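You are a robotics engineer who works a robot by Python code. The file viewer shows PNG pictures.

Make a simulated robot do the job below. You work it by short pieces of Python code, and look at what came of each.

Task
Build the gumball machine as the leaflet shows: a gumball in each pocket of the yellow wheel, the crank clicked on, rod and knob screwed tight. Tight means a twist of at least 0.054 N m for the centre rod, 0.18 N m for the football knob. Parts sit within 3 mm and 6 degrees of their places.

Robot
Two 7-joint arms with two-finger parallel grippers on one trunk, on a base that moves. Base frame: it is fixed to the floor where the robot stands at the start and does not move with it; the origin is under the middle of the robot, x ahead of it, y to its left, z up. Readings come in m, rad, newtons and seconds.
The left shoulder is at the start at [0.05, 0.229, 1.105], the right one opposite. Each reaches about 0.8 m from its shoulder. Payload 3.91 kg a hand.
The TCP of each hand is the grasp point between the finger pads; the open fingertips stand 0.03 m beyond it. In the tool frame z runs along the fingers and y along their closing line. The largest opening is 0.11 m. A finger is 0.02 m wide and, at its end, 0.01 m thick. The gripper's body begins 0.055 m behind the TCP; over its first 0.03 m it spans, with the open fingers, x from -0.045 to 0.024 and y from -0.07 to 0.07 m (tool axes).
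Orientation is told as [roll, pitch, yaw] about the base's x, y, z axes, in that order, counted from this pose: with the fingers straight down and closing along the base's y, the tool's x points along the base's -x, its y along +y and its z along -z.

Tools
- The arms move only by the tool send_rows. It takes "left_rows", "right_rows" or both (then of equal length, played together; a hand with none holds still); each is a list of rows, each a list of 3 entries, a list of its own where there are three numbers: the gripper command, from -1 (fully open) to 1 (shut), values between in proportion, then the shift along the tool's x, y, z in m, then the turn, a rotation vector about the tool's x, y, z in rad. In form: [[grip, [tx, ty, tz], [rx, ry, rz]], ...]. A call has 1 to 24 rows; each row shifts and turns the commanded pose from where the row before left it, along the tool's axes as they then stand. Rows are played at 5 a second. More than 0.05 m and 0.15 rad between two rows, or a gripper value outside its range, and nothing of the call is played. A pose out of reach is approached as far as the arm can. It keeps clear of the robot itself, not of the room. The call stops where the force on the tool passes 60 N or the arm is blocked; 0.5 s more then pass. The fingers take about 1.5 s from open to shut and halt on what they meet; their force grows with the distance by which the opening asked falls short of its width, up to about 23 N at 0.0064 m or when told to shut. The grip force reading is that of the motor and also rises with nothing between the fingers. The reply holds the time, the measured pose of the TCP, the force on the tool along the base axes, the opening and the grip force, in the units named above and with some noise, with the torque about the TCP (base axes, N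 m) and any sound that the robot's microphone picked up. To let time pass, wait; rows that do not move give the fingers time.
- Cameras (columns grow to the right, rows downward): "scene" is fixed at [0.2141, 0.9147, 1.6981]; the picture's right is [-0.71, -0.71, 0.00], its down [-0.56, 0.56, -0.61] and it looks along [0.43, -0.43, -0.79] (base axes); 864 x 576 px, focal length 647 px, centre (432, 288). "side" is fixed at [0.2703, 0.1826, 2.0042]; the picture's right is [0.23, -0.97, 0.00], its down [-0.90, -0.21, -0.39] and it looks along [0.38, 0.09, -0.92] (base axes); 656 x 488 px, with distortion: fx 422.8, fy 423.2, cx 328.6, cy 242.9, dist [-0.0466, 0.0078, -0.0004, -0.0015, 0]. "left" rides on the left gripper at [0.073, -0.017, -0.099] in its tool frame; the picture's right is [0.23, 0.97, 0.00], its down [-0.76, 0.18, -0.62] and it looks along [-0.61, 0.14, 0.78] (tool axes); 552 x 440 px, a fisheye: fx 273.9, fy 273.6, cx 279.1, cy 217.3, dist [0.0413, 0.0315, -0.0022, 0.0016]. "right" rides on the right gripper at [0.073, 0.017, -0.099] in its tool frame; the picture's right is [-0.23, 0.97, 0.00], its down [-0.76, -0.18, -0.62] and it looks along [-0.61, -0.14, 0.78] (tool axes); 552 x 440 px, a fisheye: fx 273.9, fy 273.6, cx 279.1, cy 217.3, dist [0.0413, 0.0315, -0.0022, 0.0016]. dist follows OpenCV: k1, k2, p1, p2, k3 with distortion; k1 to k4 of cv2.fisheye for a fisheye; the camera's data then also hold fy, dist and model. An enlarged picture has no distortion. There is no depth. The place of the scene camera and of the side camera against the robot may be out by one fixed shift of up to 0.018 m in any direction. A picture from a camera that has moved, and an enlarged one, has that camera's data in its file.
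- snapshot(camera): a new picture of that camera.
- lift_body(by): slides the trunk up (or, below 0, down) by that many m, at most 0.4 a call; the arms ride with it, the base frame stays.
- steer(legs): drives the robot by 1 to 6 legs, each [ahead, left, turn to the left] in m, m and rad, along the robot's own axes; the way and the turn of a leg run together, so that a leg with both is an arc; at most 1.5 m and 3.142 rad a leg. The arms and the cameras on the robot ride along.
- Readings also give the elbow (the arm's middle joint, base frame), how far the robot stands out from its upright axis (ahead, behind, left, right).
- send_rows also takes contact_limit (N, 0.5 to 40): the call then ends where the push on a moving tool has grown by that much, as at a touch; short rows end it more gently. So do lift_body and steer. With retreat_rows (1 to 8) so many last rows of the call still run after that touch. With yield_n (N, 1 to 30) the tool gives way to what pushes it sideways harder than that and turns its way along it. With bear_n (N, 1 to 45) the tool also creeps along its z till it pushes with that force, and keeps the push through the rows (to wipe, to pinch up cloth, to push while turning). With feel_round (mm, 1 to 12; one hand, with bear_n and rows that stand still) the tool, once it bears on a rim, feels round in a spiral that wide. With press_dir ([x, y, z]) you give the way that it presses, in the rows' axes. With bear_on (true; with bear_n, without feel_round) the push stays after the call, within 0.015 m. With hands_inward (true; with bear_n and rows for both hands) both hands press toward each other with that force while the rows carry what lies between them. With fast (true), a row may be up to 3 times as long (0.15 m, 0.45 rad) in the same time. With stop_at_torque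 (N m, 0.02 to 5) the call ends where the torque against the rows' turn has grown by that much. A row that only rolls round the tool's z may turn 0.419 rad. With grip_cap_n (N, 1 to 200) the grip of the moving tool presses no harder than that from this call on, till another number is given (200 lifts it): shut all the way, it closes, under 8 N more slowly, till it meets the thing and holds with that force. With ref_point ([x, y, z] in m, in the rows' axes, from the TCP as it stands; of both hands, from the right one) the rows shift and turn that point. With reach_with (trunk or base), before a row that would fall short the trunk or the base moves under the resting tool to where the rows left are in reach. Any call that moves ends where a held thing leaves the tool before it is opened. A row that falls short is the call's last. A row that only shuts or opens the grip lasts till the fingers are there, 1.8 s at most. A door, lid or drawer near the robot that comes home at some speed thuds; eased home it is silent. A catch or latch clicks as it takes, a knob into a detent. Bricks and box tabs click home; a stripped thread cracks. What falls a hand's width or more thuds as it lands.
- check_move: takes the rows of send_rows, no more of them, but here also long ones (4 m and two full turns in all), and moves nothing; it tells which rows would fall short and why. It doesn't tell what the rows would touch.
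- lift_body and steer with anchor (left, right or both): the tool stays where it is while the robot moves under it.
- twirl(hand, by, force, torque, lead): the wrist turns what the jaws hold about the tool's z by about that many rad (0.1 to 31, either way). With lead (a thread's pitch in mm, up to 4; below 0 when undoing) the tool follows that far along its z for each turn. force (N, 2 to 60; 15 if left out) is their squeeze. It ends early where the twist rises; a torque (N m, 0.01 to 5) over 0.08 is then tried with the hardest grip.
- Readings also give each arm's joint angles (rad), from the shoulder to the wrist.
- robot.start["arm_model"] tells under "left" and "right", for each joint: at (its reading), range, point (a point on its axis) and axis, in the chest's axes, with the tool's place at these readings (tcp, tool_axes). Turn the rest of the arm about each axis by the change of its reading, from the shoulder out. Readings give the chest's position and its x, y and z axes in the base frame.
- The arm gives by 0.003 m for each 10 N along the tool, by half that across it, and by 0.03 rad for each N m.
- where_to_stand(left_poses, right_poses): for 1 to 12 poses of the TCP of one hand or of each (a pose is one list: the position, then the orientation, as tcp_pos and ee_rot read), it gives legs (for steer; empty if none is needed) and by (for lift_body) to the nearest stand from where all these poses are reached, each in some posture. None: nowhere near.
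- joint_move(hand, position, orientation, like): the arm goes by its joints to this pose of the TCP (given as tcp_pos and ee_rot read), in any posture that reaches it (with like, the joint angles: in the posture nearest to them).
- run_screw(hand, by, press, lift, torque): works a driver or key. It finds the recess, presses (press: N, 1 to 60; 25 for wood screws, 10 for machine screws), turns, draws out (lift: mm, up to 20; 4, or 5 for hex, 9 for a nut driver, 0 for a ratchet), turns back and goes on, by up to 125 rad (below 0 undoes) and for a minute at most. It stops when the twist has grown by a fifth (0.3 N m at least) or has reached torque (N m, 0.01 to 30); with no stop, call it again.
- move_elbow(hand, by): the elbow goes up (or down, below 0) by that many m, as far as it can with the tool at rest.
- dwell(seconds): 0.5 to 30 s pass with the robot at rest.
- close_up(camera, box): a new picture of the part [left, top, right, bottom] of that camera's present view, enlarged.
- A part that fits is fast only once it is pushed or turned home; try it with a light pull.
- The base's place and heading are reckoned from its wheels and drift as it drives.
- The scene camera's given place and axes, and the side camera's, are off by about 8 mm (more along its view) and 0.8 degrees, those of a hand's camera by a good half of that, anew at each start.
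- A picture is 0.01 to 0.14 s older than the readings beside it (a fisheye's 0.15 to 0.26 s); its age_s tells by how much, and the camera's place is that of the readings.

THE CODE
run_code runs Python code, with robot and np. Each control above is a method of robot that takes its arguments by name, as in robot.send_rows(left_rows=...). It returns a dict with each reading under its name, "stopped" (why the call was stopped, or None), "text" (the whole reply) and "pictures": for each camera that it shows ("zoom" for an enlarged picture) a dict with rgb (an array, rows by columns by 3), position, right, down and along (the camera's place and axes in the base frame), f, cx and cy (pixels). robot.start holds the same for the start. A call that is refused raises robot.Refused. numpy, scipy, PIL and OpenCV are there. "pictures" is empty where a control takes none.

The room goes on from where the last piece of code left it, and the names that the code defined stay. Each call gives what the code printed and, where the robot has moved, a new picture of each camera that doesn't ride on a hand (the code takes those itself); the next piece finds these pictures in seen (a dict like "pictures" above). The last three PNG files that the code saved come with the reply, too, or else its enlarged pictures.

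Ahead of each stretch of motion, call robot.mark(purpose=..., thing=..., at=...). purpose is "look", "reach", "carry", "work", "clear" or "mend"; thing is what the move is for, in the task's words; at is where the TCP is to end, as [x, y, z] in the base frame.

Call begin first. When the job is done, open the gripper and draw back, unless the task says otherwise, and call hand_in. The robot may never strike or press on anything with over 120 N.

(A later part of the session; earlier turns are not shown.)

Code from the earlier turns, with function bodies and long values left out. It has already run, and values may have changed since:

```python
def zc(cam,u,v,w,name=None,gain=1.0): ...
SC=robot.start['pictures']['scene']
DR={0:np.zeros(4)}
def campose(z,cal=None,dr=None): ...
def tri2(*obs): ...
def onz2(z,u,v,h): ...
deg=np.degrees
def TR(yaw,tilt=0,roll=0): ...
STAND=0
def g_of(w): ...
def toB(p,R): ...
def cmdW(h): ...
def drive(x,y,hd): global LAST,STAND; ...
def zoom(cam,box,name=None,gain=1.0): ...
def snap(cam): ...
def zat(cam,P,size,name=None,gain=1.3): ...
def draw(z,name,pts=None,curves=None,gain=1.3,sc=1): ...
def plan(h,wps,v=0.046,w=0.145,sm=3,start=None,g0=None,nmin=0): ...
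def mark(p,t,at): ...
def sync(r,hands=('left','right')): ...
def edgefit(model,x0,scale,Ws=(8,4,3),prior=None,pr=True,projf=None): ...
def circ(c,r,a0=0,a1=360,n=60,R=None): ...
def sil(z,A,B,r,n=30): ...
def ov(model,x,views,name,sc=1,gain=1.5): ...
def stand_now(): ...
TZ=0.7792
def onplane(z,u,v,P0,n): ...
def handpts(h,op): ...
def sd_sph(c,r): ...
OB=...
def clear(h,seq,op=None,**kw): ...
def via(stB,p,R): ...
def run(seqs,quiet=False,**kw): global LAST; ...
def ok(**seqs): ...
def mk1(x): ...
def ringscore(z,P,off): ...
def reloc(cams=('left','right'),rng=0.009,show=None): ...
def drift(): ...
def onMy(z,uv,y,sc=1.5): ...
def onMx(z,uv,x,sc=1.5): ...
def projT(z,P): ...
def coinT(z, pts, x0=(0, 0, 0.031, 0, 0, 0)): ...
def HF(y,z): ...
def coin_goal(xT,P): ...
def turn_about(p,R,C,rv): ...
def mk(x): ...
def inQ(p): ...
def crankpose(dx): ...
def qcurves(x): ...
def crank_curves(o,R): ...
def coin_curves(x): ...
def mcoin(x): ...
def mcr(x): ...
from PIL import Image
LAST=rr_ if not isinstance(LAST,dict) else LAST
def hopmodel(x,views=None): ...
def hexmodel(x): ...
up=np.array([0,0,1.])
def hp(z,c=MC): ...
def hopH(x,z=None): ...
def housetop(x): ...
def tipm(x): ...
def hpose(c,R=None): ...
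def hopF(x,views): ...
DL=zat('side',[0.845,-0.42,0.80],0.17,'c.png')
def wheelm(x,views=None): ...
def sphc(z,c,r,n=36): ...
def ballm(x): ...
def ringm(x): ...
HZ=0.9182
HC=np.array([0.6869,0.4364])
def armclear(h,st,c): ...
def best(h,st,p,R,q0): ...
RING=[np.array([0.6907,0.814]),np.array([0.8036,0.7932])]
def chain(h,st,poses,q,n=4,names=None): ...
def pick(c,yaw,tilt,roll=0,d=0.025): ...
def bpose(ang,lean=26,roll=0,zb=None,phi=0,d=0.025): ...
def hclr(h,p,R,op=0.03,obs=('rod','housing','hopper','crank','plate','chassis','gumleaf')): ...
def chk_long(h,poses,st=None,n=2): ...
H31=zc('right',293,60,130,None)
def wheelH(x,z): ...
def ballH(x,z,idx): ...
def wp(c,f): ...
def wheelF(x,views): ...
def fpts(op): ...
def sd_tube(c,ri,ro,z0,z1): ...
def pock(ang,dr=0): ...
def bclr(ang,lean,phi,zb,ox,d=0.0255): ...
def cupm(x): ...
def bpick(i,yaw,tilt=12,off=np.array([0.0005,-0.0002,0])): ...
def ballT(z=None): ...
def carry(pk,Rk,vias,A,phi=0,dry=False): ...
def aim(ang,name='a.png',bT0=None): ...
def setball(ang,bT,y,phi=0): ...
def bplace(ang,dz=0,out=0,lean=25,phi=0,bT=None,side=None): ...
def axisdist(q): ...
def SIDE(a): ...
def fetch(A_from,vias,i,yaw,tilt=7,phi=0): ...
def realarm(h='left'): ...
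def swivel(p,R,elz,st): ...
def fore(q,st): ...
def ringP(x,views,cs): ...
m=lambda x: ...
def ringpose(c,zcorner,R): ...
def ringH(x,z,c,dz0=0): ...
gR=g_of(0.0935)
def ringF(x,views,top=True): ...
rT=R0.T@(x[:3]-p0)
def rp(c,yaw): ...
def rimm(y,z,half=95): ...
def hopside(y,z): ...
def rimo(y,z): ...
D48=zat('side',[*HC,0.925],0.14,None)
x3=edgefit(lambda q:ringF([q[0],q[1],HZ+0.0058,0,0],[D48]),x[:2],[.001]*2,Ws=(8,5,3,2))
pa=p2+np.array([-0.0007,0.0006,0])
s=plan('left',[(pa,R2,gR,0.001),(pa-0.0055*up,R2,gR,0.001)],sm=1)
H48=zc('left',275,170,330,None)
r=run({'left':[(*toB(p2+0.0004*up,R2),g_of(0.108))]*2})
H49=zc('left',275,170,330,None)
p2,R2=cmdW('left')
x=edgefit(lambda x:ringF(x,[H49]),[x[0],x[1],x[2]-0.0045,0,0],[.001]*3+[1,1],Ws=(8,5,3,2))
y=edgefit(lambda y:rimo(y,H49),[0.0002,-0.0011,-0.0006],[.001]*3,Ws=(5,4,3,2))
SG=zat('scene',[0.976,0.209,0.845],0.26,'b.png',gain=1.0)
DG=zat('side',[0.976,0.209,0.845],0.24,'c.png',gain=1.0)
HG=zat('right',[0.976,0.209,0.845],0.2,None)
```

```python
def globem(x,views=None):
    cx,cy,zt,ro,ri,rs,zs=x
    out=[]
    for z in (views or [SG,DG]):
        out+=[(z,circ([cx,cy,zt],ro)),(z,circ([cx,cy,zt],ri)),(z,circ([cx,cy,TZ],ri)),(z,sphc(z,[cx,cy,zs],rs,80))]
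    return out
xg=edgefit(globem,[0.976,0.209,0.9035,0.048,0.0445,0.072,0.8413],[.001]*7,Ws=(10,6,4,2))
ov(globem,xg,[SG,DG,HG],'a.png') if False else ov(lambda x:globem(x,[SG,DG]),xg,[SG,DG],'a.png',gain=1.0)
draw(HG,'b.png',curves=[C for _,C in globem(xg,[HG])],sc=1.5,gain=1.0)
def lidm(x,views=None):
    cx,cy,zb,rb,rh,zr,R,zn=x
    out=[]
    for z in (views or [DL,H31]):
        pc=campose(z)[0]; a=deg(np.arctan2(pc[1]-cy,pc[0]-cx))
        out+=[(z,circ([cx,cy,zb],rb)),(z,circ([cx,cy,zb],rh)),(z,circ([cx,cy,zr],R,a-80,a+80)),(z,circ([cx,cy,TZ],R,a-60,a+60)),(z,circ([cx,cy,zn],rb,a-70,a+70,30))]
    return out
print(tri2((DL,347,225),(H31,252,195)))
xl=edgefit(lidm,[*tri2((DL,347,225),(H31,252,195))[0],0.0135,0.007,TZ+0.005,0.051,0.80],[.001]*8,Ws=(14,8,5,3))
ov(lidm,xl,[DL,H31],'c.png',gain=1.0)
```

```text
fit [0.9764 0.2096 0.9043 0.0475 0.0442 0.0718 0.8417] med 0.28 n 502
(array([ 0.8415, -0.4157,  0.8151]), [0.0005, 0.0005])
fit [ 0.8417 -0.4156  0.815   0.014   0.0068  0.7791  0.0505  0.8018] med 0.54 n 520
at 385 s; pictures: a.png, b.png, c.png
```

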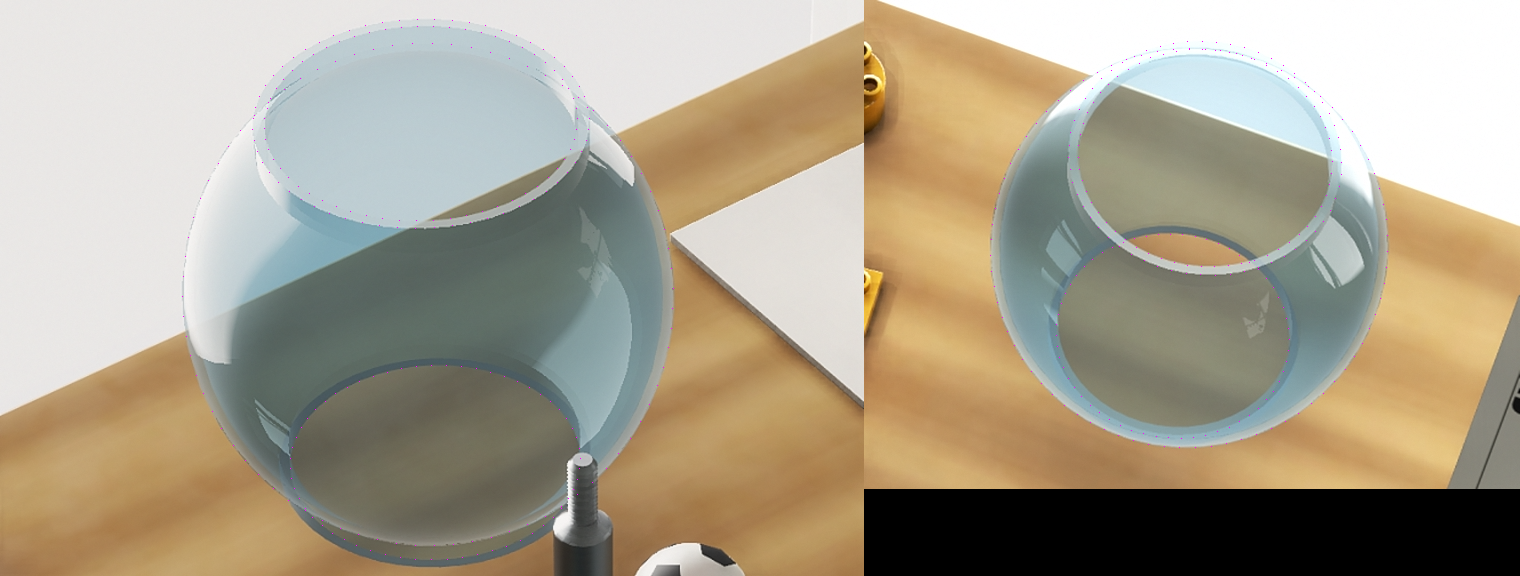

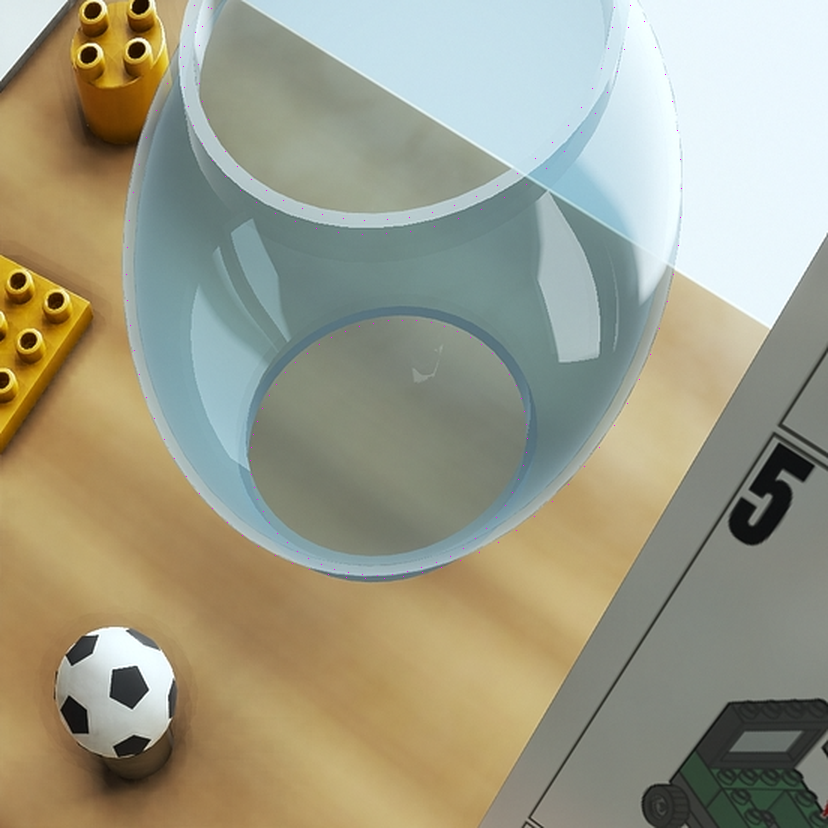

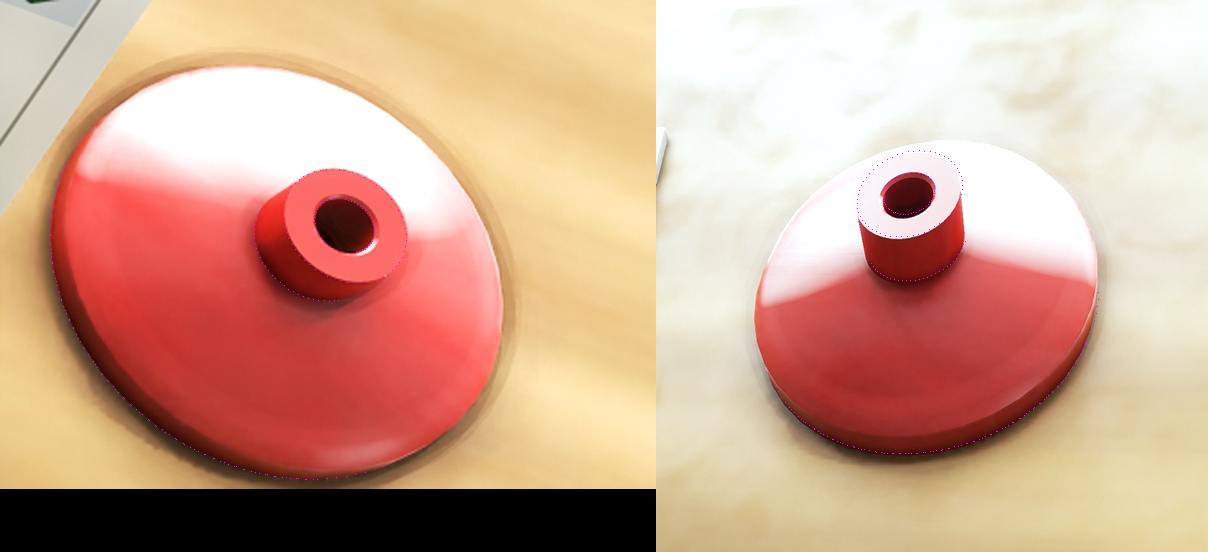

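```python
GC=np.array([0.9764,0.2096]); GZ=0.9043; LC=np.array([0.8417,-0.4156]); LZ=0.815; KC=np.array([0.852,0.229,0.816])
zs=zoom('scene',[540,300,864,516],'a.png',gain=1.8)
st=stand_now()
def nearaxis(u,v):
    pc,Rc=campose(SC); P=onz2(SC,u,v,0.0); d=P-pc; t=np.dot(np.array(st[:2])-pc[:2],d[:2])/np.dot(d[:2],d[:2]); Q=pc+t*d
    return np.round(Q-[st[0],st[1],0],3)
print('pelvis',nearaxis(711,378))
for nm,uv,yy in [('left knee',(548,440),0.09),('left knee top',(575,412),0.09),('right knee',(624,360),-0.09),('thigh top',(690,392),0.09)]:
    print(nm,np.round(onplane(SC,*uv,np.array([0,st[1]+yy,0]),np.array([0,1.,0]))-[st[0],st[1],0],3))
def tp(c,yaw,tilt,roll,d): return pick(c,yaw,tilt,roll,d)
for stB in [(0.33,0.22,0,st[3]),(0.34,0.25,0,st[3])]:
  for roll in (180,):
    print(stB,roll)
    qR=np.array(LAST['right_joint angles'])
    P=[tp([*GC,0.95],20,18,roll,0.027),tp([*GC,0.90],20,18,roll,0.027),tp([0.93,0.25,1.1],25,18,roll,0.027),tp([0.8,0.38,1.23],45,18,roll,0.027),tp([*HC,1.235],55,18,roll,0.027),tp([*HC,1.042],55,18,roll,0.027),tp([0.68,0.3,1.12],45,25,roll,0.027),tp([0.68,-0.2,1.0],10,40,roll,0.02),tp([*LC,0.808],0,40,roll,0.02),tp([0.72,-0.38,1.0],5,40,roll,0.02),tp([0.72,0.1,1.15],40,40,roll,0.02),tp([*HC,1.14],60,40,roll,0.02),tp([*HC,1.08],60,40,roll,0.02),tp([0.76,0.3,1.1],50,20,roll,0.02),tp(KC,40,0,roll,0.01),tp([0.8,0.28,1.1],50,0,roll,0.01),tp([*HC,1.14],60,0,roll,0.01)]
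    chain('right',stB,P,qR,names=['g-hov','g-pick','up','mid','top','set','back','mid','lid','up','mid','top','set','mid','knob','up','top'])
    chk_long('right',P[:9],stB,n=2)
```

```text
pelvis [0.011 0.001 0.714]
left knee [0.221 0.09  0.292]
left knee top [0.184 0.09  0.479]
right knee [ 0.184 -0.09   0.474]
thigh top [0.018 0.09  0.769]
(0.33, 0.22, 0, np.float64(1.1876226788928608)) 180
   g-hov [ 1.5   0.08 -1.54  0.88 -1.78  1.26  0.47] err 0.0 m 0.48 clr 0.281 [ 0.69 -0.01  1.17]
   g-pick [ 1.44  0.06 -1.62  0.83 -1.77  1.16  0.47] err 0.0 m 0.46 clr 0.277 [ 0.69 -0.01  1.15]
   up [ 1.85  0.06 -1.64  1.01 -1.46  1.4   0.52] err 0.0 m 0.46 clr 0.267 [ 0.68 -0.01  1.27]
   mid [ 2.18 -0.2  -1.61  0.93 -1.11  1.5   0.38] err 0.0 m 0.21 clr 0.281 [0.63 0.07 1.36]
   top [ 2.3  -0.26 -1.54  1.12 -1.01  1.44  0.49] err 0.0 m 0.14 clr 0.292 [0.6  0.09 1.38]
   set [ 1.84 -0.23 -1.61  1.48 -1.52  1.26  0.78] err 0.0 m 0.16 clr 0.106 [0.67 0.08 1.27]
   back [ 2.05  0.24 -1.55  2.   -1.46  1.26  1.04] err 0.0 m 0.29 clr 0.138 [ 0.65 -0.06  1.33]
   mid [ 1.26  2.05 -1.47  2.35 -1.74  0.66  0.22] err 0.052 m 0.0 clr 0.318 [ 0.26 -0.29  1.23]
   lid [ 0.78  1.24 -1.24  0.91 -0.94  0.49 -0.8 ] err 0.0 m 0.43 clr 0.477 [ 0.47 -0.3   1.11]
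   up [ 0.8   1.95 -1.17  1.69 -0.94  0.58 -0.59] err 0.0 m 0.62 clr 0.477 [ 0.32 -0.3   1.26]
   mid [ 1.63  1.01 -1.11  2.37 -1.62  1.36  0.7 ] err 0.0 m 0.1 clr 0.418 [ 0.56 -0.26  1.21]
   top [ 1.97 -0.04 -1.53  1.75 -1.71  1.03  0.9 ] err 0.0 m 0.2 clr 0.185 [0.66 0.02 1.31]
   set [ 1.84 -0.05 -1.61  1.8  -1.89  1.    0.98] err 0.0 m 0.35 clr 0.137 [0.68 0.03 1.27]
   mid [ 1.92  0.2  -1.6   1.7  -1.43  1.28  0.64] err 0.0 m 0.43 clr 0.155 [ 0.67 -0.05  1.29]
   knob [ 1.28  0.04 -1.69  0.99 -1.75  1.31  0.29] err 0.0 m 0.44 clr 0.168 [ 0.68 -0.    1.1 ]
   up [ 1.97  0.   -1.77  1.23 -1.13  1.53  0.3 ] err 0.0 m 0.4 clr 0.176 [0.67 0.01 1.3 ]
   top [ 2.08 -0.4  -1.64  0.95 -1.02  1.61  0.34] err 0.041 m 0.0 clr 0.18 [0.62 0.13 1.32]
right hand would fall short: row 15, 16, 17 (row 15: joint 4 at its end (1 is at the shoulder); short by 0.043 m and 0.052 rad; another posture of the arm reaches the last pose; with reach_with the robot looks for a place from which the rows are in reach)
(0.34, 0.25, 0, np.float64(1.1876226788928608)) 180
   g-hov [ 1.5   0.2  -1.54  1.04 -1.79  1.27  0.51] err 0.0 m 0.6 clr 0.281 [ 0.7  -0.02  1.17]
   g-pick [ 1.44  0.19 -1.63  1.   -1.79  1.16  0.51] err 0.0 m 0.59 clr 0.277 [ 0.7  -0.02  1.15]
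   up [ 1.86  0.18 -1.65  1.15 -1.46  1.39  0.55] err 0.0 m 0.58 clr 0.267 [ 0.69 -0.01  1.27]
   mid [ 2.2  -0.07 -1.61  1.11 -1.1   1.48  0.44] err 0.0 m 0.33 clr 0.281 [0.64 0.06 1.37]
   top [ 2.3  -0.15 -1.52  1.29 -1.02  1.43  0.55] err 0.0 m 0.25 clr 0.292 [0.62 0.09 1.39]
   set [ 1.87 -0.14 -1.62  1.63 -1.52  1.24  0.84] err 0.0 m 0.26 clr 0.106 [0.68 0.08 1.28]
   back [ 2.06  0.34 -1.54  2.11 -1.45  1.26  1.05] err 0.0 m 0.38 clr 0.138 [ 0.65 -0.06  1.33]
   mid [ 1.27  2.1  -1.49  2.28 -1.58  0.64  0.01] err 0.073 m 0.0 clr 0.318 [ 0.26 -0.26  1.23]
   lid [ 0.81  1.21 -1.28  0.75 -0.77  0.57 -1.  ] err 0.0 m 0.5 clr 0.448 [ 0.49 -0.26  1.1 ]
   up [ 0.79  1.94 -1.19  1.58 -0.8   0.63 -0.76] err 0.0 m 0.62 clr 0.448 [ 0.33 -0.27  1.26]
   mid [-0.31  2.11  0.72  2.4  -1.3   0.78  0.52] err 0.0 m 0.11 clr 0.418 [ 0.46 -0.24  1.34]
   top [-1.    2.57  1.47  2.05 -1.69  0.87  1.09] err 0.326 m 0.0 clr 0.293 [ 0.62 -0.13  1.33]
   set [-1.15  2.57  1.43  2.12 -1.95  0.92  1.22] err 0.345 m 0.0 clr 0.261 [ 0.64 -0.13  1.3 ]
   mid [-1.06  2.57  1.37  1.86 -1.32  1.12  0.65] err 0.291 m 0.0 clr 0.269 [ 0.63 -0.13  1.32]
   knob [-1.15  2.57  0.86  1.5  -1.33  0.84  0.51] err 0.41 m 0.0 clr 0.292 [ 0.64 -0.14  1.28]
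   up [-1.15  2.57  1.38  1.53 -1.16  1.48  0.42] err 0.345 m 0.0 clr 0.351 [ 0.64 -0.13  1.29]
   top [-1.    2.57  1.47  1.66 -1.01  1.36  0.65] err 0.484 m 0.0 clr 0.363 [ 0.62 -0.13  1.33]
right hand would fall short: row 15, 16, 17 (row 15: joint 4 at its end (1 is at the shoulder); short by 0.087 m and 0.105 rad; another posture of the arm reaches the last pose; with reach_with the robot looks for a place from which the rows are in reach)
at 385 s; pictures: scene, side, a.png
```

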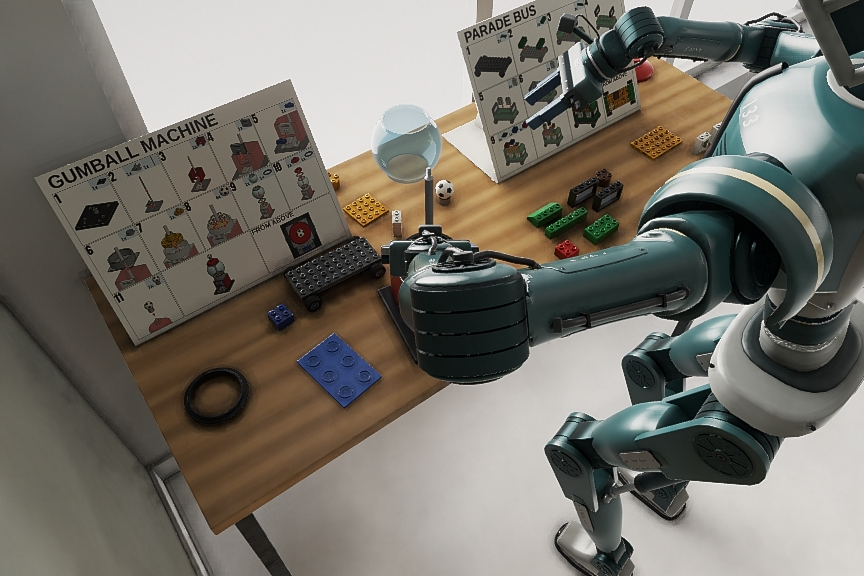

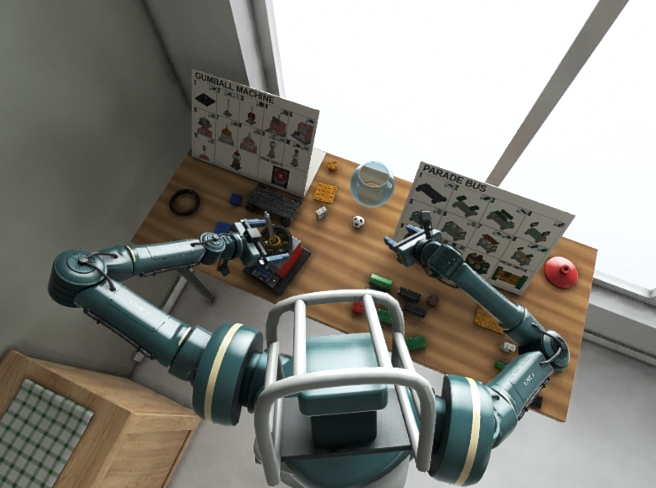

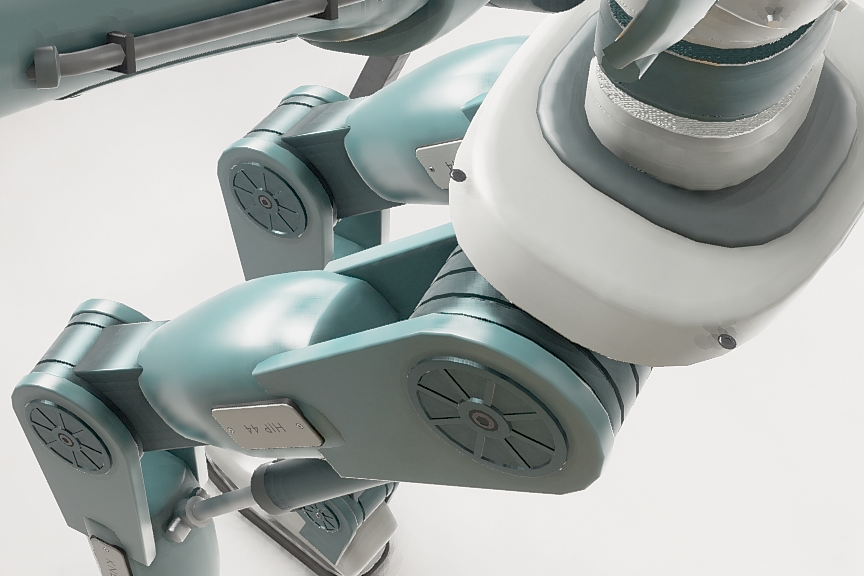

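```python
stB=(0.35,0.25,0,st[3])
for yaw,t in [(0,12),(15,12),(30,12),(15,8)]:
    print(yaw,t,{k:v for k,v in hclr('right',*pick([*GC,0.90],yaw,t,180,0.027),op=0.11,obs=('busleaf','gumleaf')).items()}, min(float(OB['busleaf'](pick([*GC,0.90],yaw,t,180,0.027)[0]+v@TR(yaw,t,180).T).min()) for v in handpts('right',0.11).values()))
for yaw,t in [(0,30),(10,30),(-10,30),(0,20)]:
    print(yaw,t, min(float(OB['busleaf'](pick([*LC,0.808],yaw,t,180,0.022)[0]+v@TR(yaw,t,180).T).min()) for v in handpts('right',0.05).values()))
qR=np.array(LAST['right_joint angles']); roll=180
P=[tp([*GC,0.95],15,12,roll,0.027),tp([*GC,0.90],15,12,roll,0.027),tp([0.93,0.25,1.1],20,12,roll,0.027),tp([0.8,0.38,1.23],40,12,roll,0.027),tp([*HC,1.235],50,12,roll,0.027),tp([*HC,1.042],50,12,roll,0.027),tp([0.72,0.3,1.15],45,15,roll,0.027),tp([0.78,-0.1,1.08],15,22,roll,0.02),tp([0.80,-0.40,0.98],0,30,roll,0.02),tp([*LC,0.808],0,30,roll,0.02),tp([0.80,-0.40,1.0],0,30,roll,0.02),tp([0.80,0.05,1.12],30,30,roll,0.02),tp([*HC,1.14],55,30,roll,0.02),tp([*HC,1.08],55,30,roll,0.02),tp([0.76,0.3,1.13],50,20,roll,0.02),tp(KC,40,0,roll,0.01),tp([0.8,0.28,1.1],50,0,roll,0.01),tp([*HC,1.14],60,0,roll,0.01)]
chain('right',stB,P,qR,names=['g-hov','g-pick','up','mid','top','set','back','mid','hov','lid','up','mid','top','set','mid','knob','up','top'])
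chk_long('right',P[:10],stB,n=2)
chk_long('right',[P[0],P[4],P[6],P[7],P[9]]+P[10:],stB,n=1)
PL=[tp([0.66,0.55,1.0],-35,35,0,0.027),tp([*RING[1],0.86],0,0,0,0.027),tp([*RING[1],0.787],0,0,0,0.027),tp([0.76,0.68,1.08],-10,0,0,0.027),tp([*HC,1.12],-20,0,0,0.027),tp([*HC,1.047],-20,0,0,0.027)]
chain('left',stB,PL,np.array(LAST['left_joint angles']))
chk_long('left',PL[1:],stB,n=3)
```

```text
0 12 {} 0.04285084714078216
15 12 {} 0.030397049022185825
30 12 {('body', 'busleaf'): 0.025} 0.024924274542219283
15 8 {} 0.03322507792050419
0 30 0.0332161216275515
10 30 0.038853322651795696
-10 30 0.02664433650312178
0 20 0.032146611265060625
   g-hov [ 1.52  0.14 -1.57  0.94 -1.72  1.36  0.55] err 0.0 m 0.54 clr 0.287 [ 0.71 -0.    1.17]
   g-pick [ 1.46  0.12 -1.63  0.9  -1.72  1.26  0.55] err 0.0 m 0.53 clr 0.281 [0.71 0.   1.15]
   up [ 1.89  0.11 -1.71  1.06 -1.36  1.47  0.59] err 0.0 m 0.52 clr 0.273 [0.7  0.01 1.28]
   mid [ 2.24 -0.15 -1.67  1.   -1.    1.57  0.47] err 0.0 m 0.25 clr 0.284 [0.64 0.09 1.37]
   top [ 2.35 -0.22 -1.56  1.19 -0.92  1.52  0.59] err 0.0 m 0.18 clr 0.294 [0.61 0.11 1.4 ]
   set [ 1.9  -0.21 -1.63  1.55 -1.41  1.32  0.88] err 0.0 m 0.2 clr 0.105 [0.68 0.1  1.28]
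   back [ 2.14  0.26 -1.59  1.82 -1.19  1.37  0.78] err 0.0 m 0.32 clr 0.139 [ 0.66 -0.04  1.35]
   mid [ 1.78  1.43 -1.49  2.07 -1.55  1.45  0.39] err 0.0 m 0.34 clr 0.304 [ 0.46 -0.28  1.2 ]
   hov [ 1.21  1.58 -1.3   1.27 -1.36  0.99 -0.37] err 0.0 m 0.55 clr 0.442 [ 0.42 -0.29  1.19]
   lid [ 0.85  1.18 -1.19  0.71 -1.14  0.75 -0.75] err 0.0 m 0.68 clr 0.442 [ 0.51 -0.26  1.1 ]
   up [ 1.01  1.59 -1.04  1.27 -1.38  1.05 -0.36] err 0.0 m 0.9 clr 0.442 [ 0.42 -0.29  1.19]
   mid [ 1.69  1.1  -1.3   2.13 -1.59  1.41  0.54] err 0.0 m 0.38 clr 0.424 [ 0.56 -0.25  1.21]
   top [ 2.05 -0.04 -1.52  1.75 -1.51  1.17  0.92] err 0.0 m 0.33 clr 0.189 [0.67 0.05 1.33]
   set [ 1.92 -0.06 -1.6   1.82 -1.68  1.14  1.01] err 0.0 m 0.35 clr 0.136 [0.69 0.06 1.29]
   mid [ 2.    0.3  -1.59  1.8  -1.35  1.31  0.65] err 0.0 m 0.45 clr 0.157 [ 0.67 -0.05  1.31]
   knob [ 1.29  0.18 -1.71  1.2  -1.77  1.3   0.37] err 0.0 m 0.58 clr 0.172 [ 0.7  -0.01  1.1 ]
   up [ 2.    0.12 -1.77  1.42 -1.13  1.5   0.36] err 0.0 m 0.51 clr 0.176 [0.68 0.   1.31]
   top [ 2.13 -0.32 -1.65  1.19 -0.98  1.54  0.44] err 0.0 m 0.08 clr 0.18 [0.64 0.14 1.34]
every row is in reach
every row is in reach
   0 [ 0.12  2.45 -0.69  2.51 -0.01  0.08  1.74] err 0.039 m 0.0 clr 0.184 [0.39 0.69 1.42]
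   1 [-1.07  2.42 -0.13  1.22 -0.3   0.76  2.66] err 0.0 m 0.09 clr 0.182 [0.61 0.69 1.28]
   2 [-1.15  2.42 -0.04  1.12 -0.22  0.67  2.6 ] err 0.124 m 0.0 clr 0.192 [0.62 0.69 1.26]
   3 [-0.28  2.53 -0.15  1.73 -0.61  1.08  2.94] err 0.0 m 0.04 clr 0.201 [0.49 0.66 1.42]
   4 [-0.08  2.57  0.29  2.18 -0.33  0.95  3.  ] err 0.136 m 0.0 clr 0.184 [0.44 0.64 1.45]
   5 [-0.22  2.57  0.23  2.28 -0.35  0.66  3.  ] err 0.156 m 0.0 clr 0.126 [0.48 0.64 1.44]
left hand would fall short: row 5, 6, 7, 10, 11, 12, 13, 14, 15 (row 5: joint 1 at its end (1 is at the shoulder); short by 0.022 m and 0.0 rad; another posture of the arm reaches the last pose; with reach_with the robot looks for a place from which the rows are in reach)
at 385 s; pictures: scene, side
```

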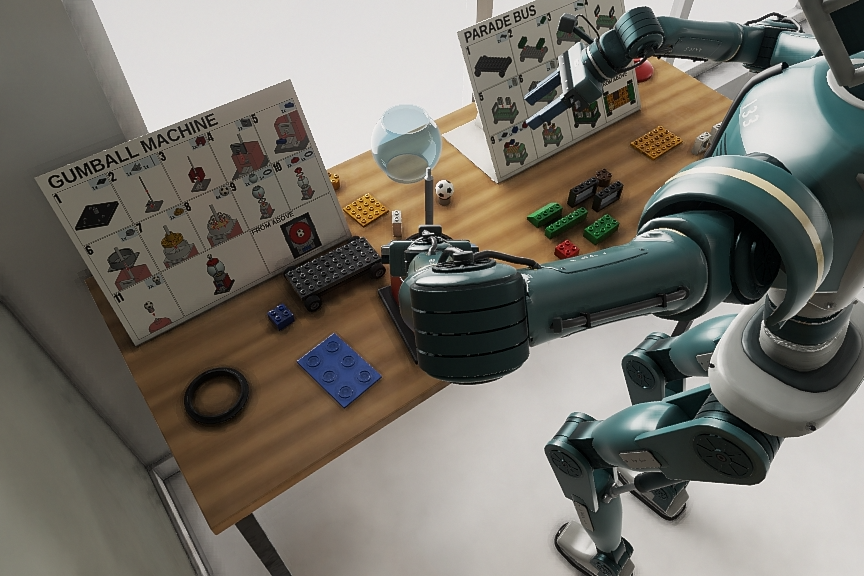

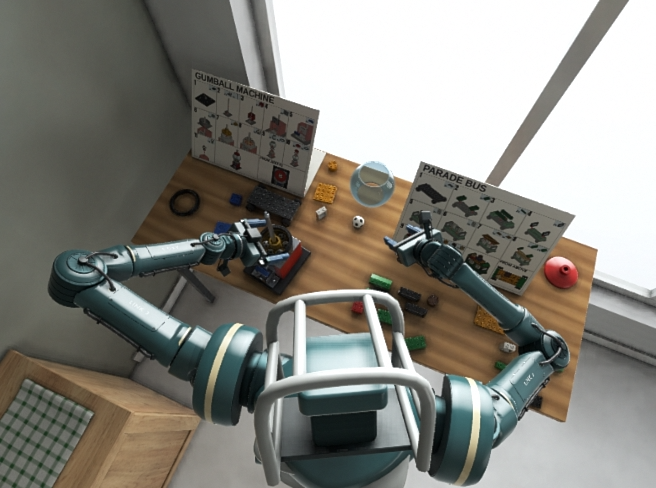

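```python
pL,RL=cmdW('left')
def viaW(P): return via(stB,*P)
for (y1,t1,r1),(y2,t2,r2) in [((0,15,0),(-30,15,0)),((10,12,90),(-30,12,90)),((10,12,-90),(-30,12,-90)),((-60,0,0),(-100,0,0)),((-100,0,0),(-140,0,0)),((10,20,-90),(-50,20,-90))]:
    P=[(pL-0.07*RL[:,2]+0.01*up,RL),viaW(tp([*RING[1],0.86],y1,t1,r1,0.027)),viaW(tp([*RING[1],0.787],y1,t1,r1,0.027)),viaW(tp([*RING[1],0.9],y1,t1,r1,0.027)),viaW(tp([0.76,0.66,1.08],(y1+y2)/2,t1,r1,0.027)),viaW(tp([*HC,1.12],y2,t2,r2,0.027)),viaW(tp([*HC,1.047],y2,t2,r2,0.027))]
    print((y1,t1,r1),(y2,t2,r2),P[1][1][:,0].round(2),end=' '); chk_long('left',P,None,n=3)
```

```text
(0, 15, 0) (-30, 15, 0) [-0.97 -0.   -0.26] left hand would fall short: row 9, 17, 18, 19, 20, 21 (row 9: joint 1 at its end (1 is at the shoulder); short by 0.007 m and 0.0 rad; another posture of the arm reaches the last pose; with reach_with the robot looks for a place from which the rows are in reach)
(10, 12, 90) (-30, 12, 90) [-0.17  0.98 -0.  ] every row is in reach
(10, 12, -90) (-30, 12, -90) [ 0.17 -0.98 -0.  ] every row is in reach
(-60, 0, 0) (-100, 0, 0) [-0.5   0.87  0.  ] every row is in reach
(-100, 0, 0) (-140, 0, 0) [0.17 0.98 0.  ] every row is in reach
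(10, 20, -90) (-50, 20, -90) [ 0.17 -0.98 -0.  ] every row is in reach
at 385 s; pictures: scene, side
```

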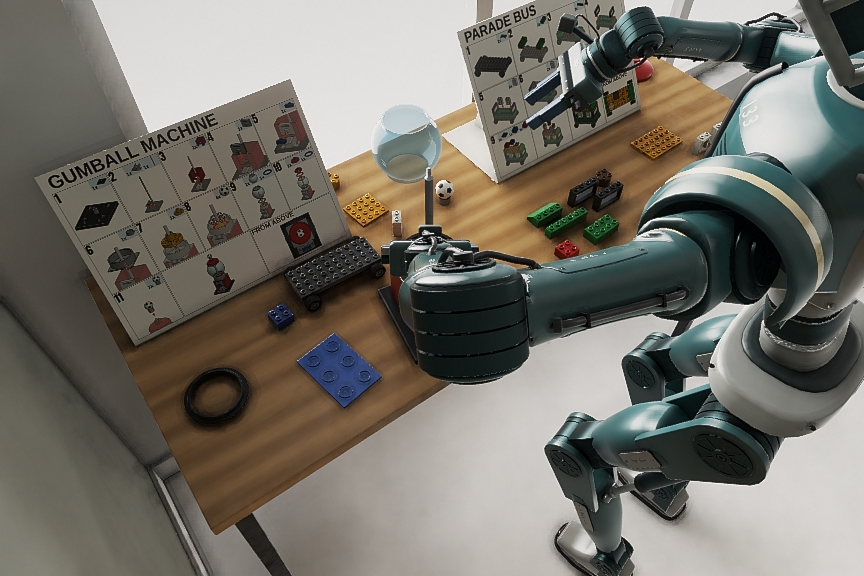

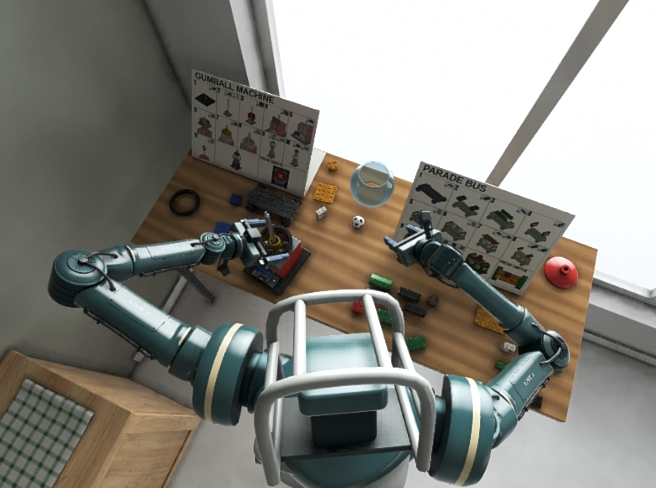

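```python
hovL=viaW(tp([*RING[1],0.835],-70,0,0,0.027))
gW=g_of(0.108)
s=plan('left',[(pL-0.03*RL[:,2]+0.008*up,RL,gW,0.016),(pL-0.075*RL[:,2]+0.012*up,RL,gW,0.035),(np.array([0.655,0.62,0.96]),TR(-55,25,0),-1,0.04),(hovL[0]+[0,-0.01,0.03],hovL[1],-1,0.04),(*hovL,-1,0.02)],w=0.12)
OB['ring1']=sd_tube(HC,0.0395,0.0493,HZ,HZ+0.009)
clear('left',s,skip=('disc',)); ok(left=s)
mark('clear','ring',hovL[0])
r=run({'left':s}); sync(r)
S50=zat('scene',[*HC,0.90],0.2,'a.png'); D50=zat('side',[*HC,0.90],0.17,'b.png')
xr1=edgefit(lambda x:ringF(x,[S50,D50]),[*HC,HZ,0,0],[.001]*3+[1,1],Ws=(6,4,3,2))
print(fore(r['left_joint angles'],stB), fore(r['left_joint angles'],stand_now()))
```

```text
left 16 rows; near: {('finger', 'hopper'): (0.006, 0), ('finger', 'ring1'): (0.004, 0), ('body', 'rod'): (0.023, 0)} | ik err 0.001 q [-1.15  2.28  0.12  1.18 -0.63  0.79  1.61]
16 rows: every row is in reach
t 388.2 stopped: None
  left W [0.7144 0.7133 0.861 ] F [-0.3, 0.2, 0.5] T [-0.03, -0.01, 0.03] open 0.1081 gf 0.1  dcmd mm [ 0.2  0.9 -1. ] rot [ 0.    -0.003 -0.002]
     q [-1.147, 2.361, -0.017, 1.178, -0.412, 0.744, 1.489] elb [0.5199, 0.6071, 1.2605]
  TEXT: left joints allow a turn about the tool's z of: [4.538, -1.571]
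fit [ 0.6875  0.4363  0.9183  0.0538 -0.0114] med 0.45 n 340
(0.312, 0.0) (0.244, 0.37)
at 388 s; pictures: scene, side, a.png, b.png
```

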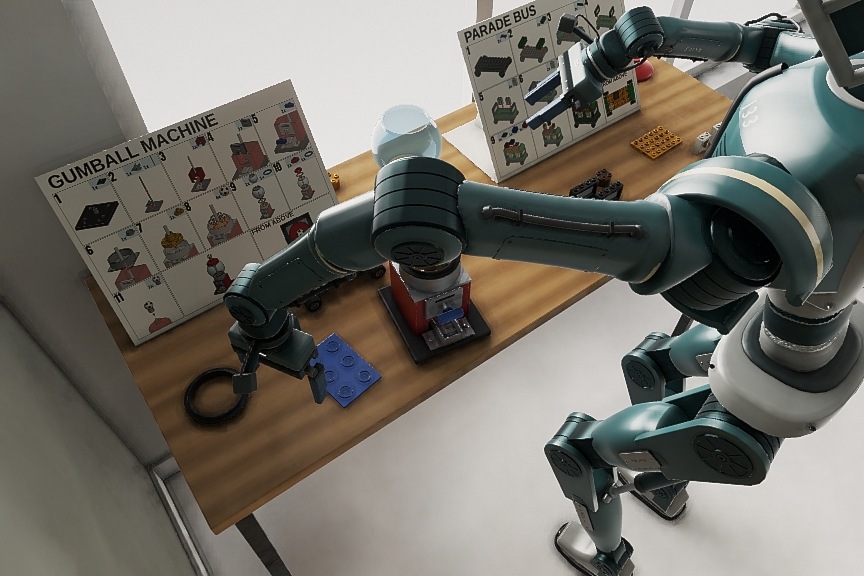

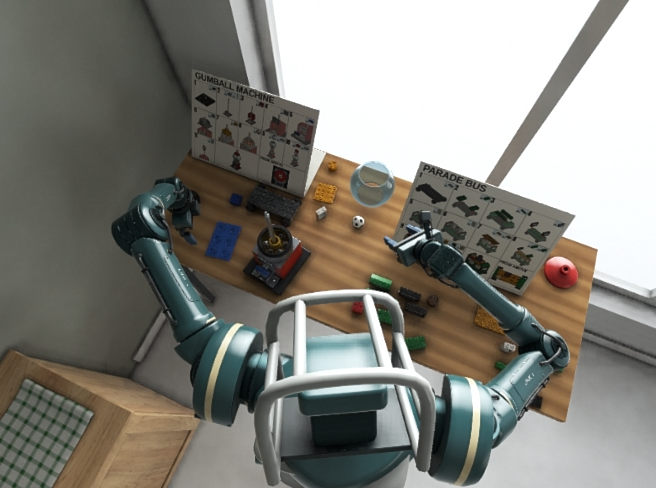

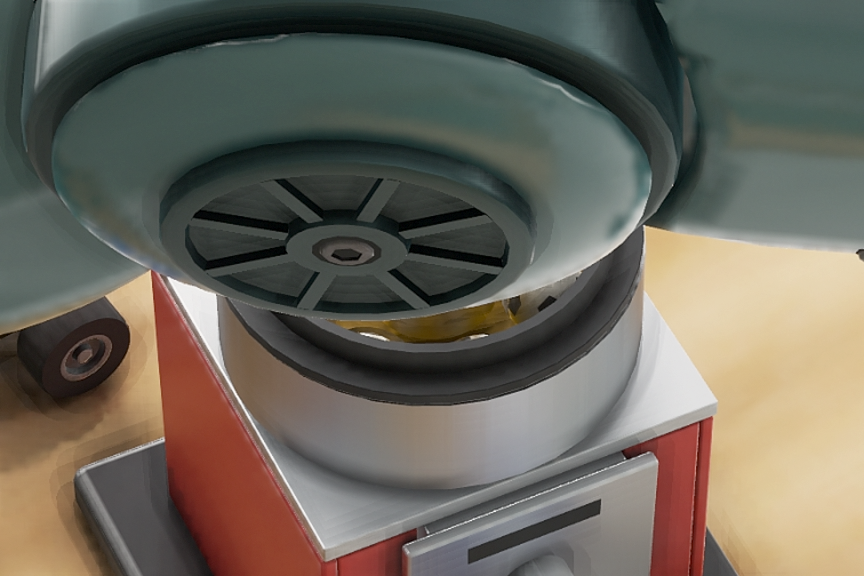

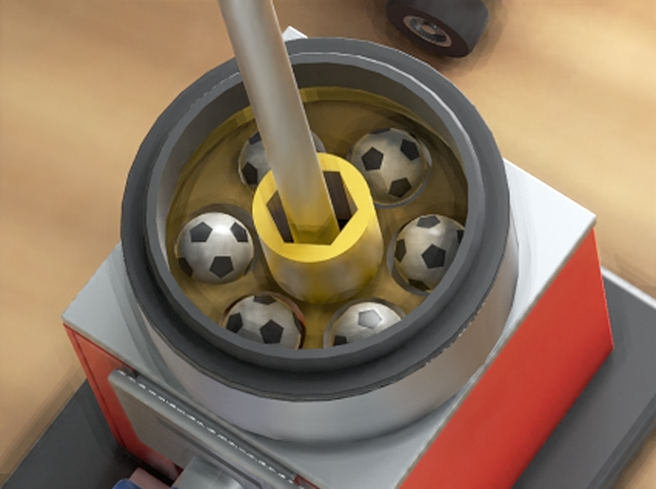

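```python
RC=np.array([0.6873,0.4363])
mark('reach','globe',[*GC,0.927])
pb,_=toB([0.35,0.25,0],np.eye(3))
r=drive(pb[0],pb[1],0-deg(DR[STAND][3]))
print(LAST['stopped'],stand_now(),STAND)
reloc()
print(stand_now(),DR[STAND])
HR=snap('right'); HL=snap('left')
Image.fromarray(np.hstack([HL['rgb'],HR['rgb']])).save('hands.png')
H51=zat('right',[*GC,0.86],0.2,None); H52=zat('right',KC,0.07,'b.png'); H53=zc('left',275,170,330,None)
GX=xg.copy()
def globeH(x,z,full=True):
    g=GX.copy(); g[0]+=x[0]; g[1]+=x[1]; out=[(z,circ([g[0],g[1],g[2]+x[2]],g[3])),(z,circ([g[0],g[1],g[2]+x[2]],g[4]))]
    if full: out+=[(z,circ([g[0],g[1],TZ+x[2]],g[4]))]
    return out
xg2=edgefit(lambda x:globeH(x,H51),[0,0,0],[.001]*3,Ws=(10,6,3,2))
xr2=edgefit(lambda x:ringF([*x,0,0],[H53]),[*RING[1],0.7852],[.001]*3,Ws=(10,6,3,2)); print(xr2-[*RING[1],0.7852])
ov(lambda _:globeH(xg2,H51)+ringF([*xr2,0,0],[H53]),0,[H51,H53],'a.png',gain=1.1)
```

```text
None (np.float64(0.3465379367377093), np.float64(0.24902235912833426), np.float64(-0.0059672931436804575), np.float64(1.1860226788928607)) 6
5 of 5 [('r', 'bla', [-0.8, 0.2]), ('r', 'blb', [-1.4, -0.1]), ('r', 'cha', [-1.3, -0.0]), ('r', 'chb', [-0.8, -0.3]), ('r', 'chc', [-0.8, -0.1])]
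drift [0.0012 0.0083 0.0002 0.006 ] -> [0.0021 0.0086 0.0002 0.0048] rms mm 0.19
(np.float64(0.347173926795311), np.float64(0.2497404414200958), np.float64(-0.07370729442430753), np.float64(1.1859890050778676)) [0.0021 0.0086 0.0002 0.0048]
fit [-0.0003 -0.0006 -0.0013] med 0.22 n 174
fit [0.8039 0.7924 0.7847] med 0.41 n 154
[ 0.0003 -0.0008 -0.0005]
at 390 s; pictures: scene, side, hands.png, b.png, a.png
```

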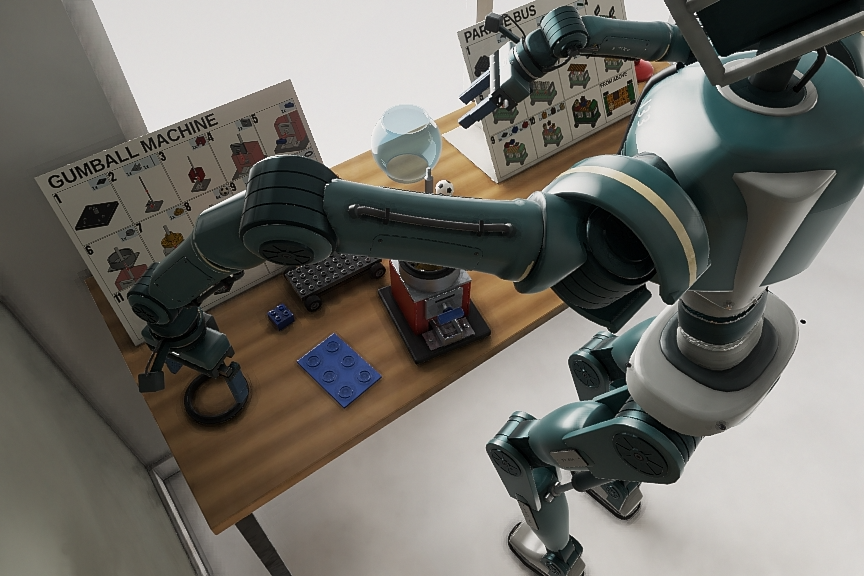

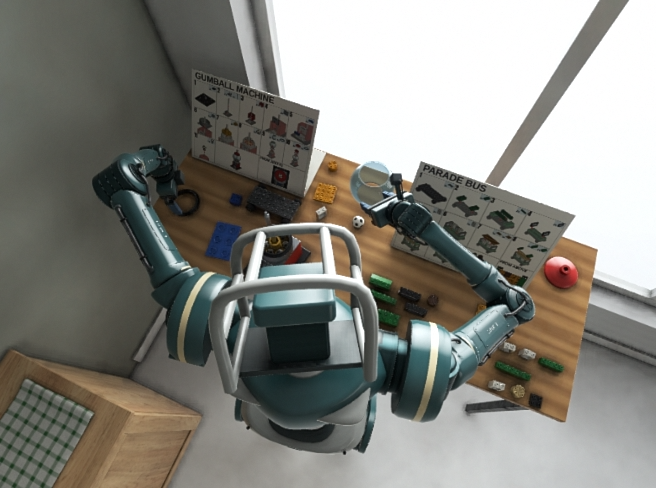

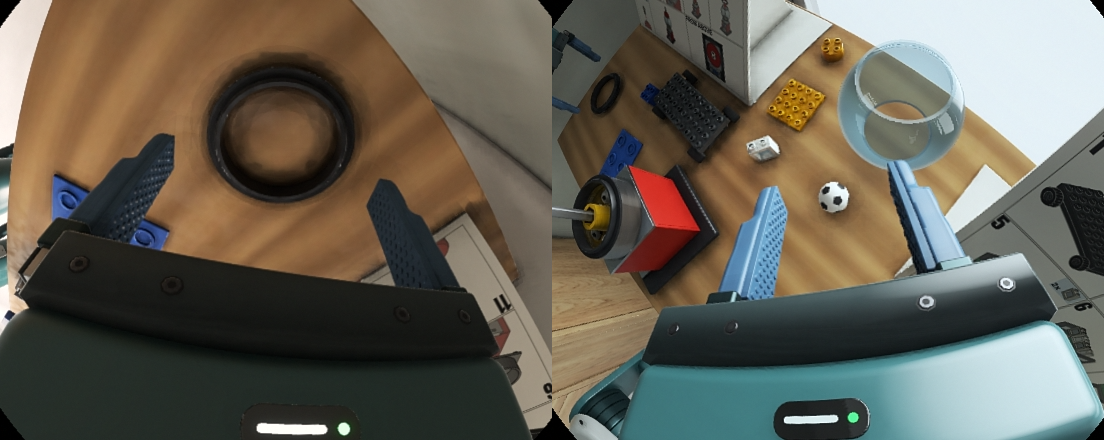

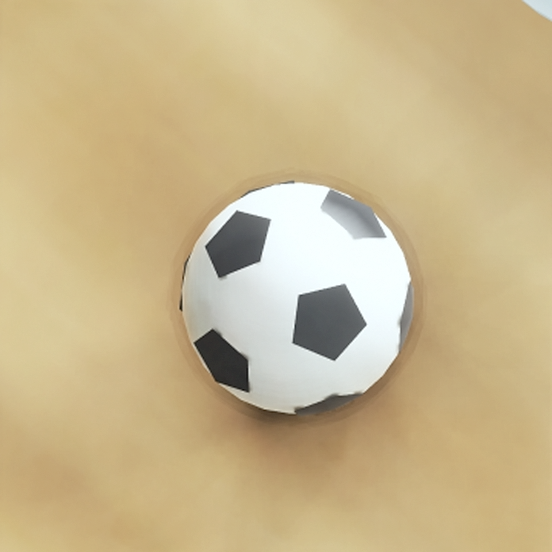

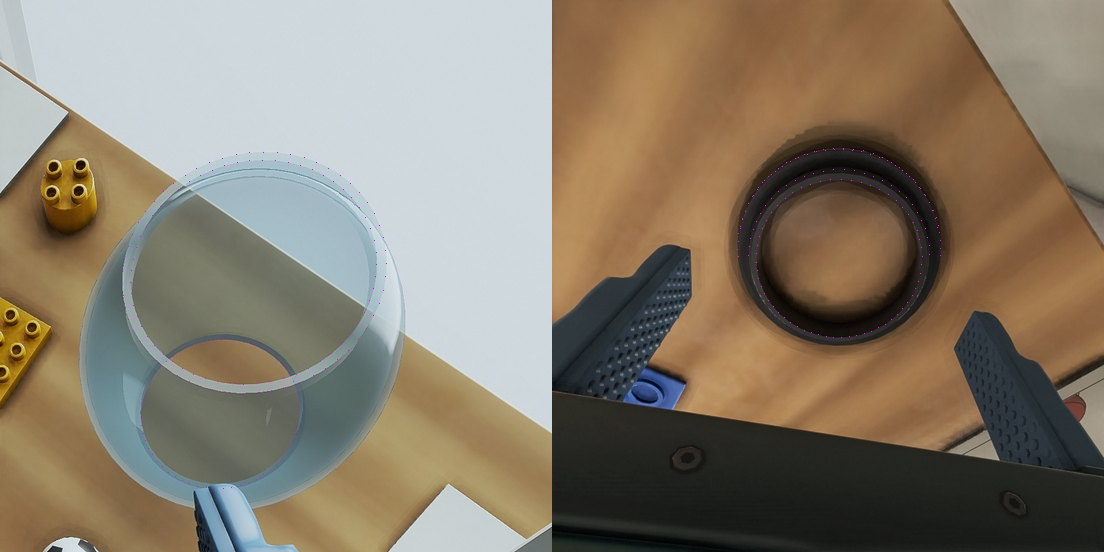

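```python
GYAW=3; RGl=TR(GYAW,12,180)
tipT=np.array([-0.002,0,0.031])
def gpose(c,ztip,R): return np.array([c[0],c[1],ztip])-R@tipT,R
pg,_=gpose(GC,0.8972,RGl)
OB['globe']=(lambda f1,f2: (lambda P: np.minimum(f1(P),f2(P))))(sd_sph(np.array([*GC,0.8417]),0.072) ,sd_tube(GC,0.044,0.0475,TZ,GZ))
_s=sd_sph(np.array([*GC,0.8417]),0.072); _t=sd_tube(GC,0.044,0.0475,TZ,GZ)
OB['globe']=lambda P: np.minimum(np.maximum(_s(P),P[:,2]-0.8958),_t(P))
s=plan('right',[(np.array([0.91,0.215,0.99]),TR(20,27,180),-0.8,0.03),(pg+0.04*up+[-0.004,0,0],RGl,-1,0.025),(pg+0.018*up,RGl,-1,0.012)],w=0.11); s=s+[s[-1]]
clear('right',s); ok(right=s)
mark('reach','globe',pg)
r=run({'right':s}); sync(r)
H54=zc('right',285,190,330,None)
xg2=edgefit(lambda x:globeH(x,H54,False),[0,0,0],[.001]*3,Ws=(10,6,3,2))
ov(lambda _:globeH(xg2,H54),0,[H54],'a.png',gain=1.0,sc=1.5)
S54=zat('scene',[*GC,0.90],0.2,'b.png',gain=1.0)
```

```text
right 13 rows; near: {('finger', 'globe'): (0.013, 11)} | ik err 0.0 q [ 1.46  0.09 -1.55  0.87 -1.81  1.35  0.75]
13 rows: every row is in reach
t 392.5 stopped: None
  right W [0.9722 0.2099 0.9483] F [-0.1, 0.2, 0.3] T [-0.02, -0.02, 0.02] open 0.1095 gf 0.0  dcmd mm [0.3 0.6 2.4] rot [-0.001 -0.002  0.002]
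     q [1.269, 0.04, -1.094, 0.867, -2.231, 1.539, 0.654] elb [0.6915, 0.0181, 1.1042]
  TEXT: right joints allow a turn about the tool's z of: [2.443, -3.665]
fit [-0.0006 -0.001   0.    ] med 0.04 n 120
at 393 s; pictures: scene, side, a.png, b.png
```

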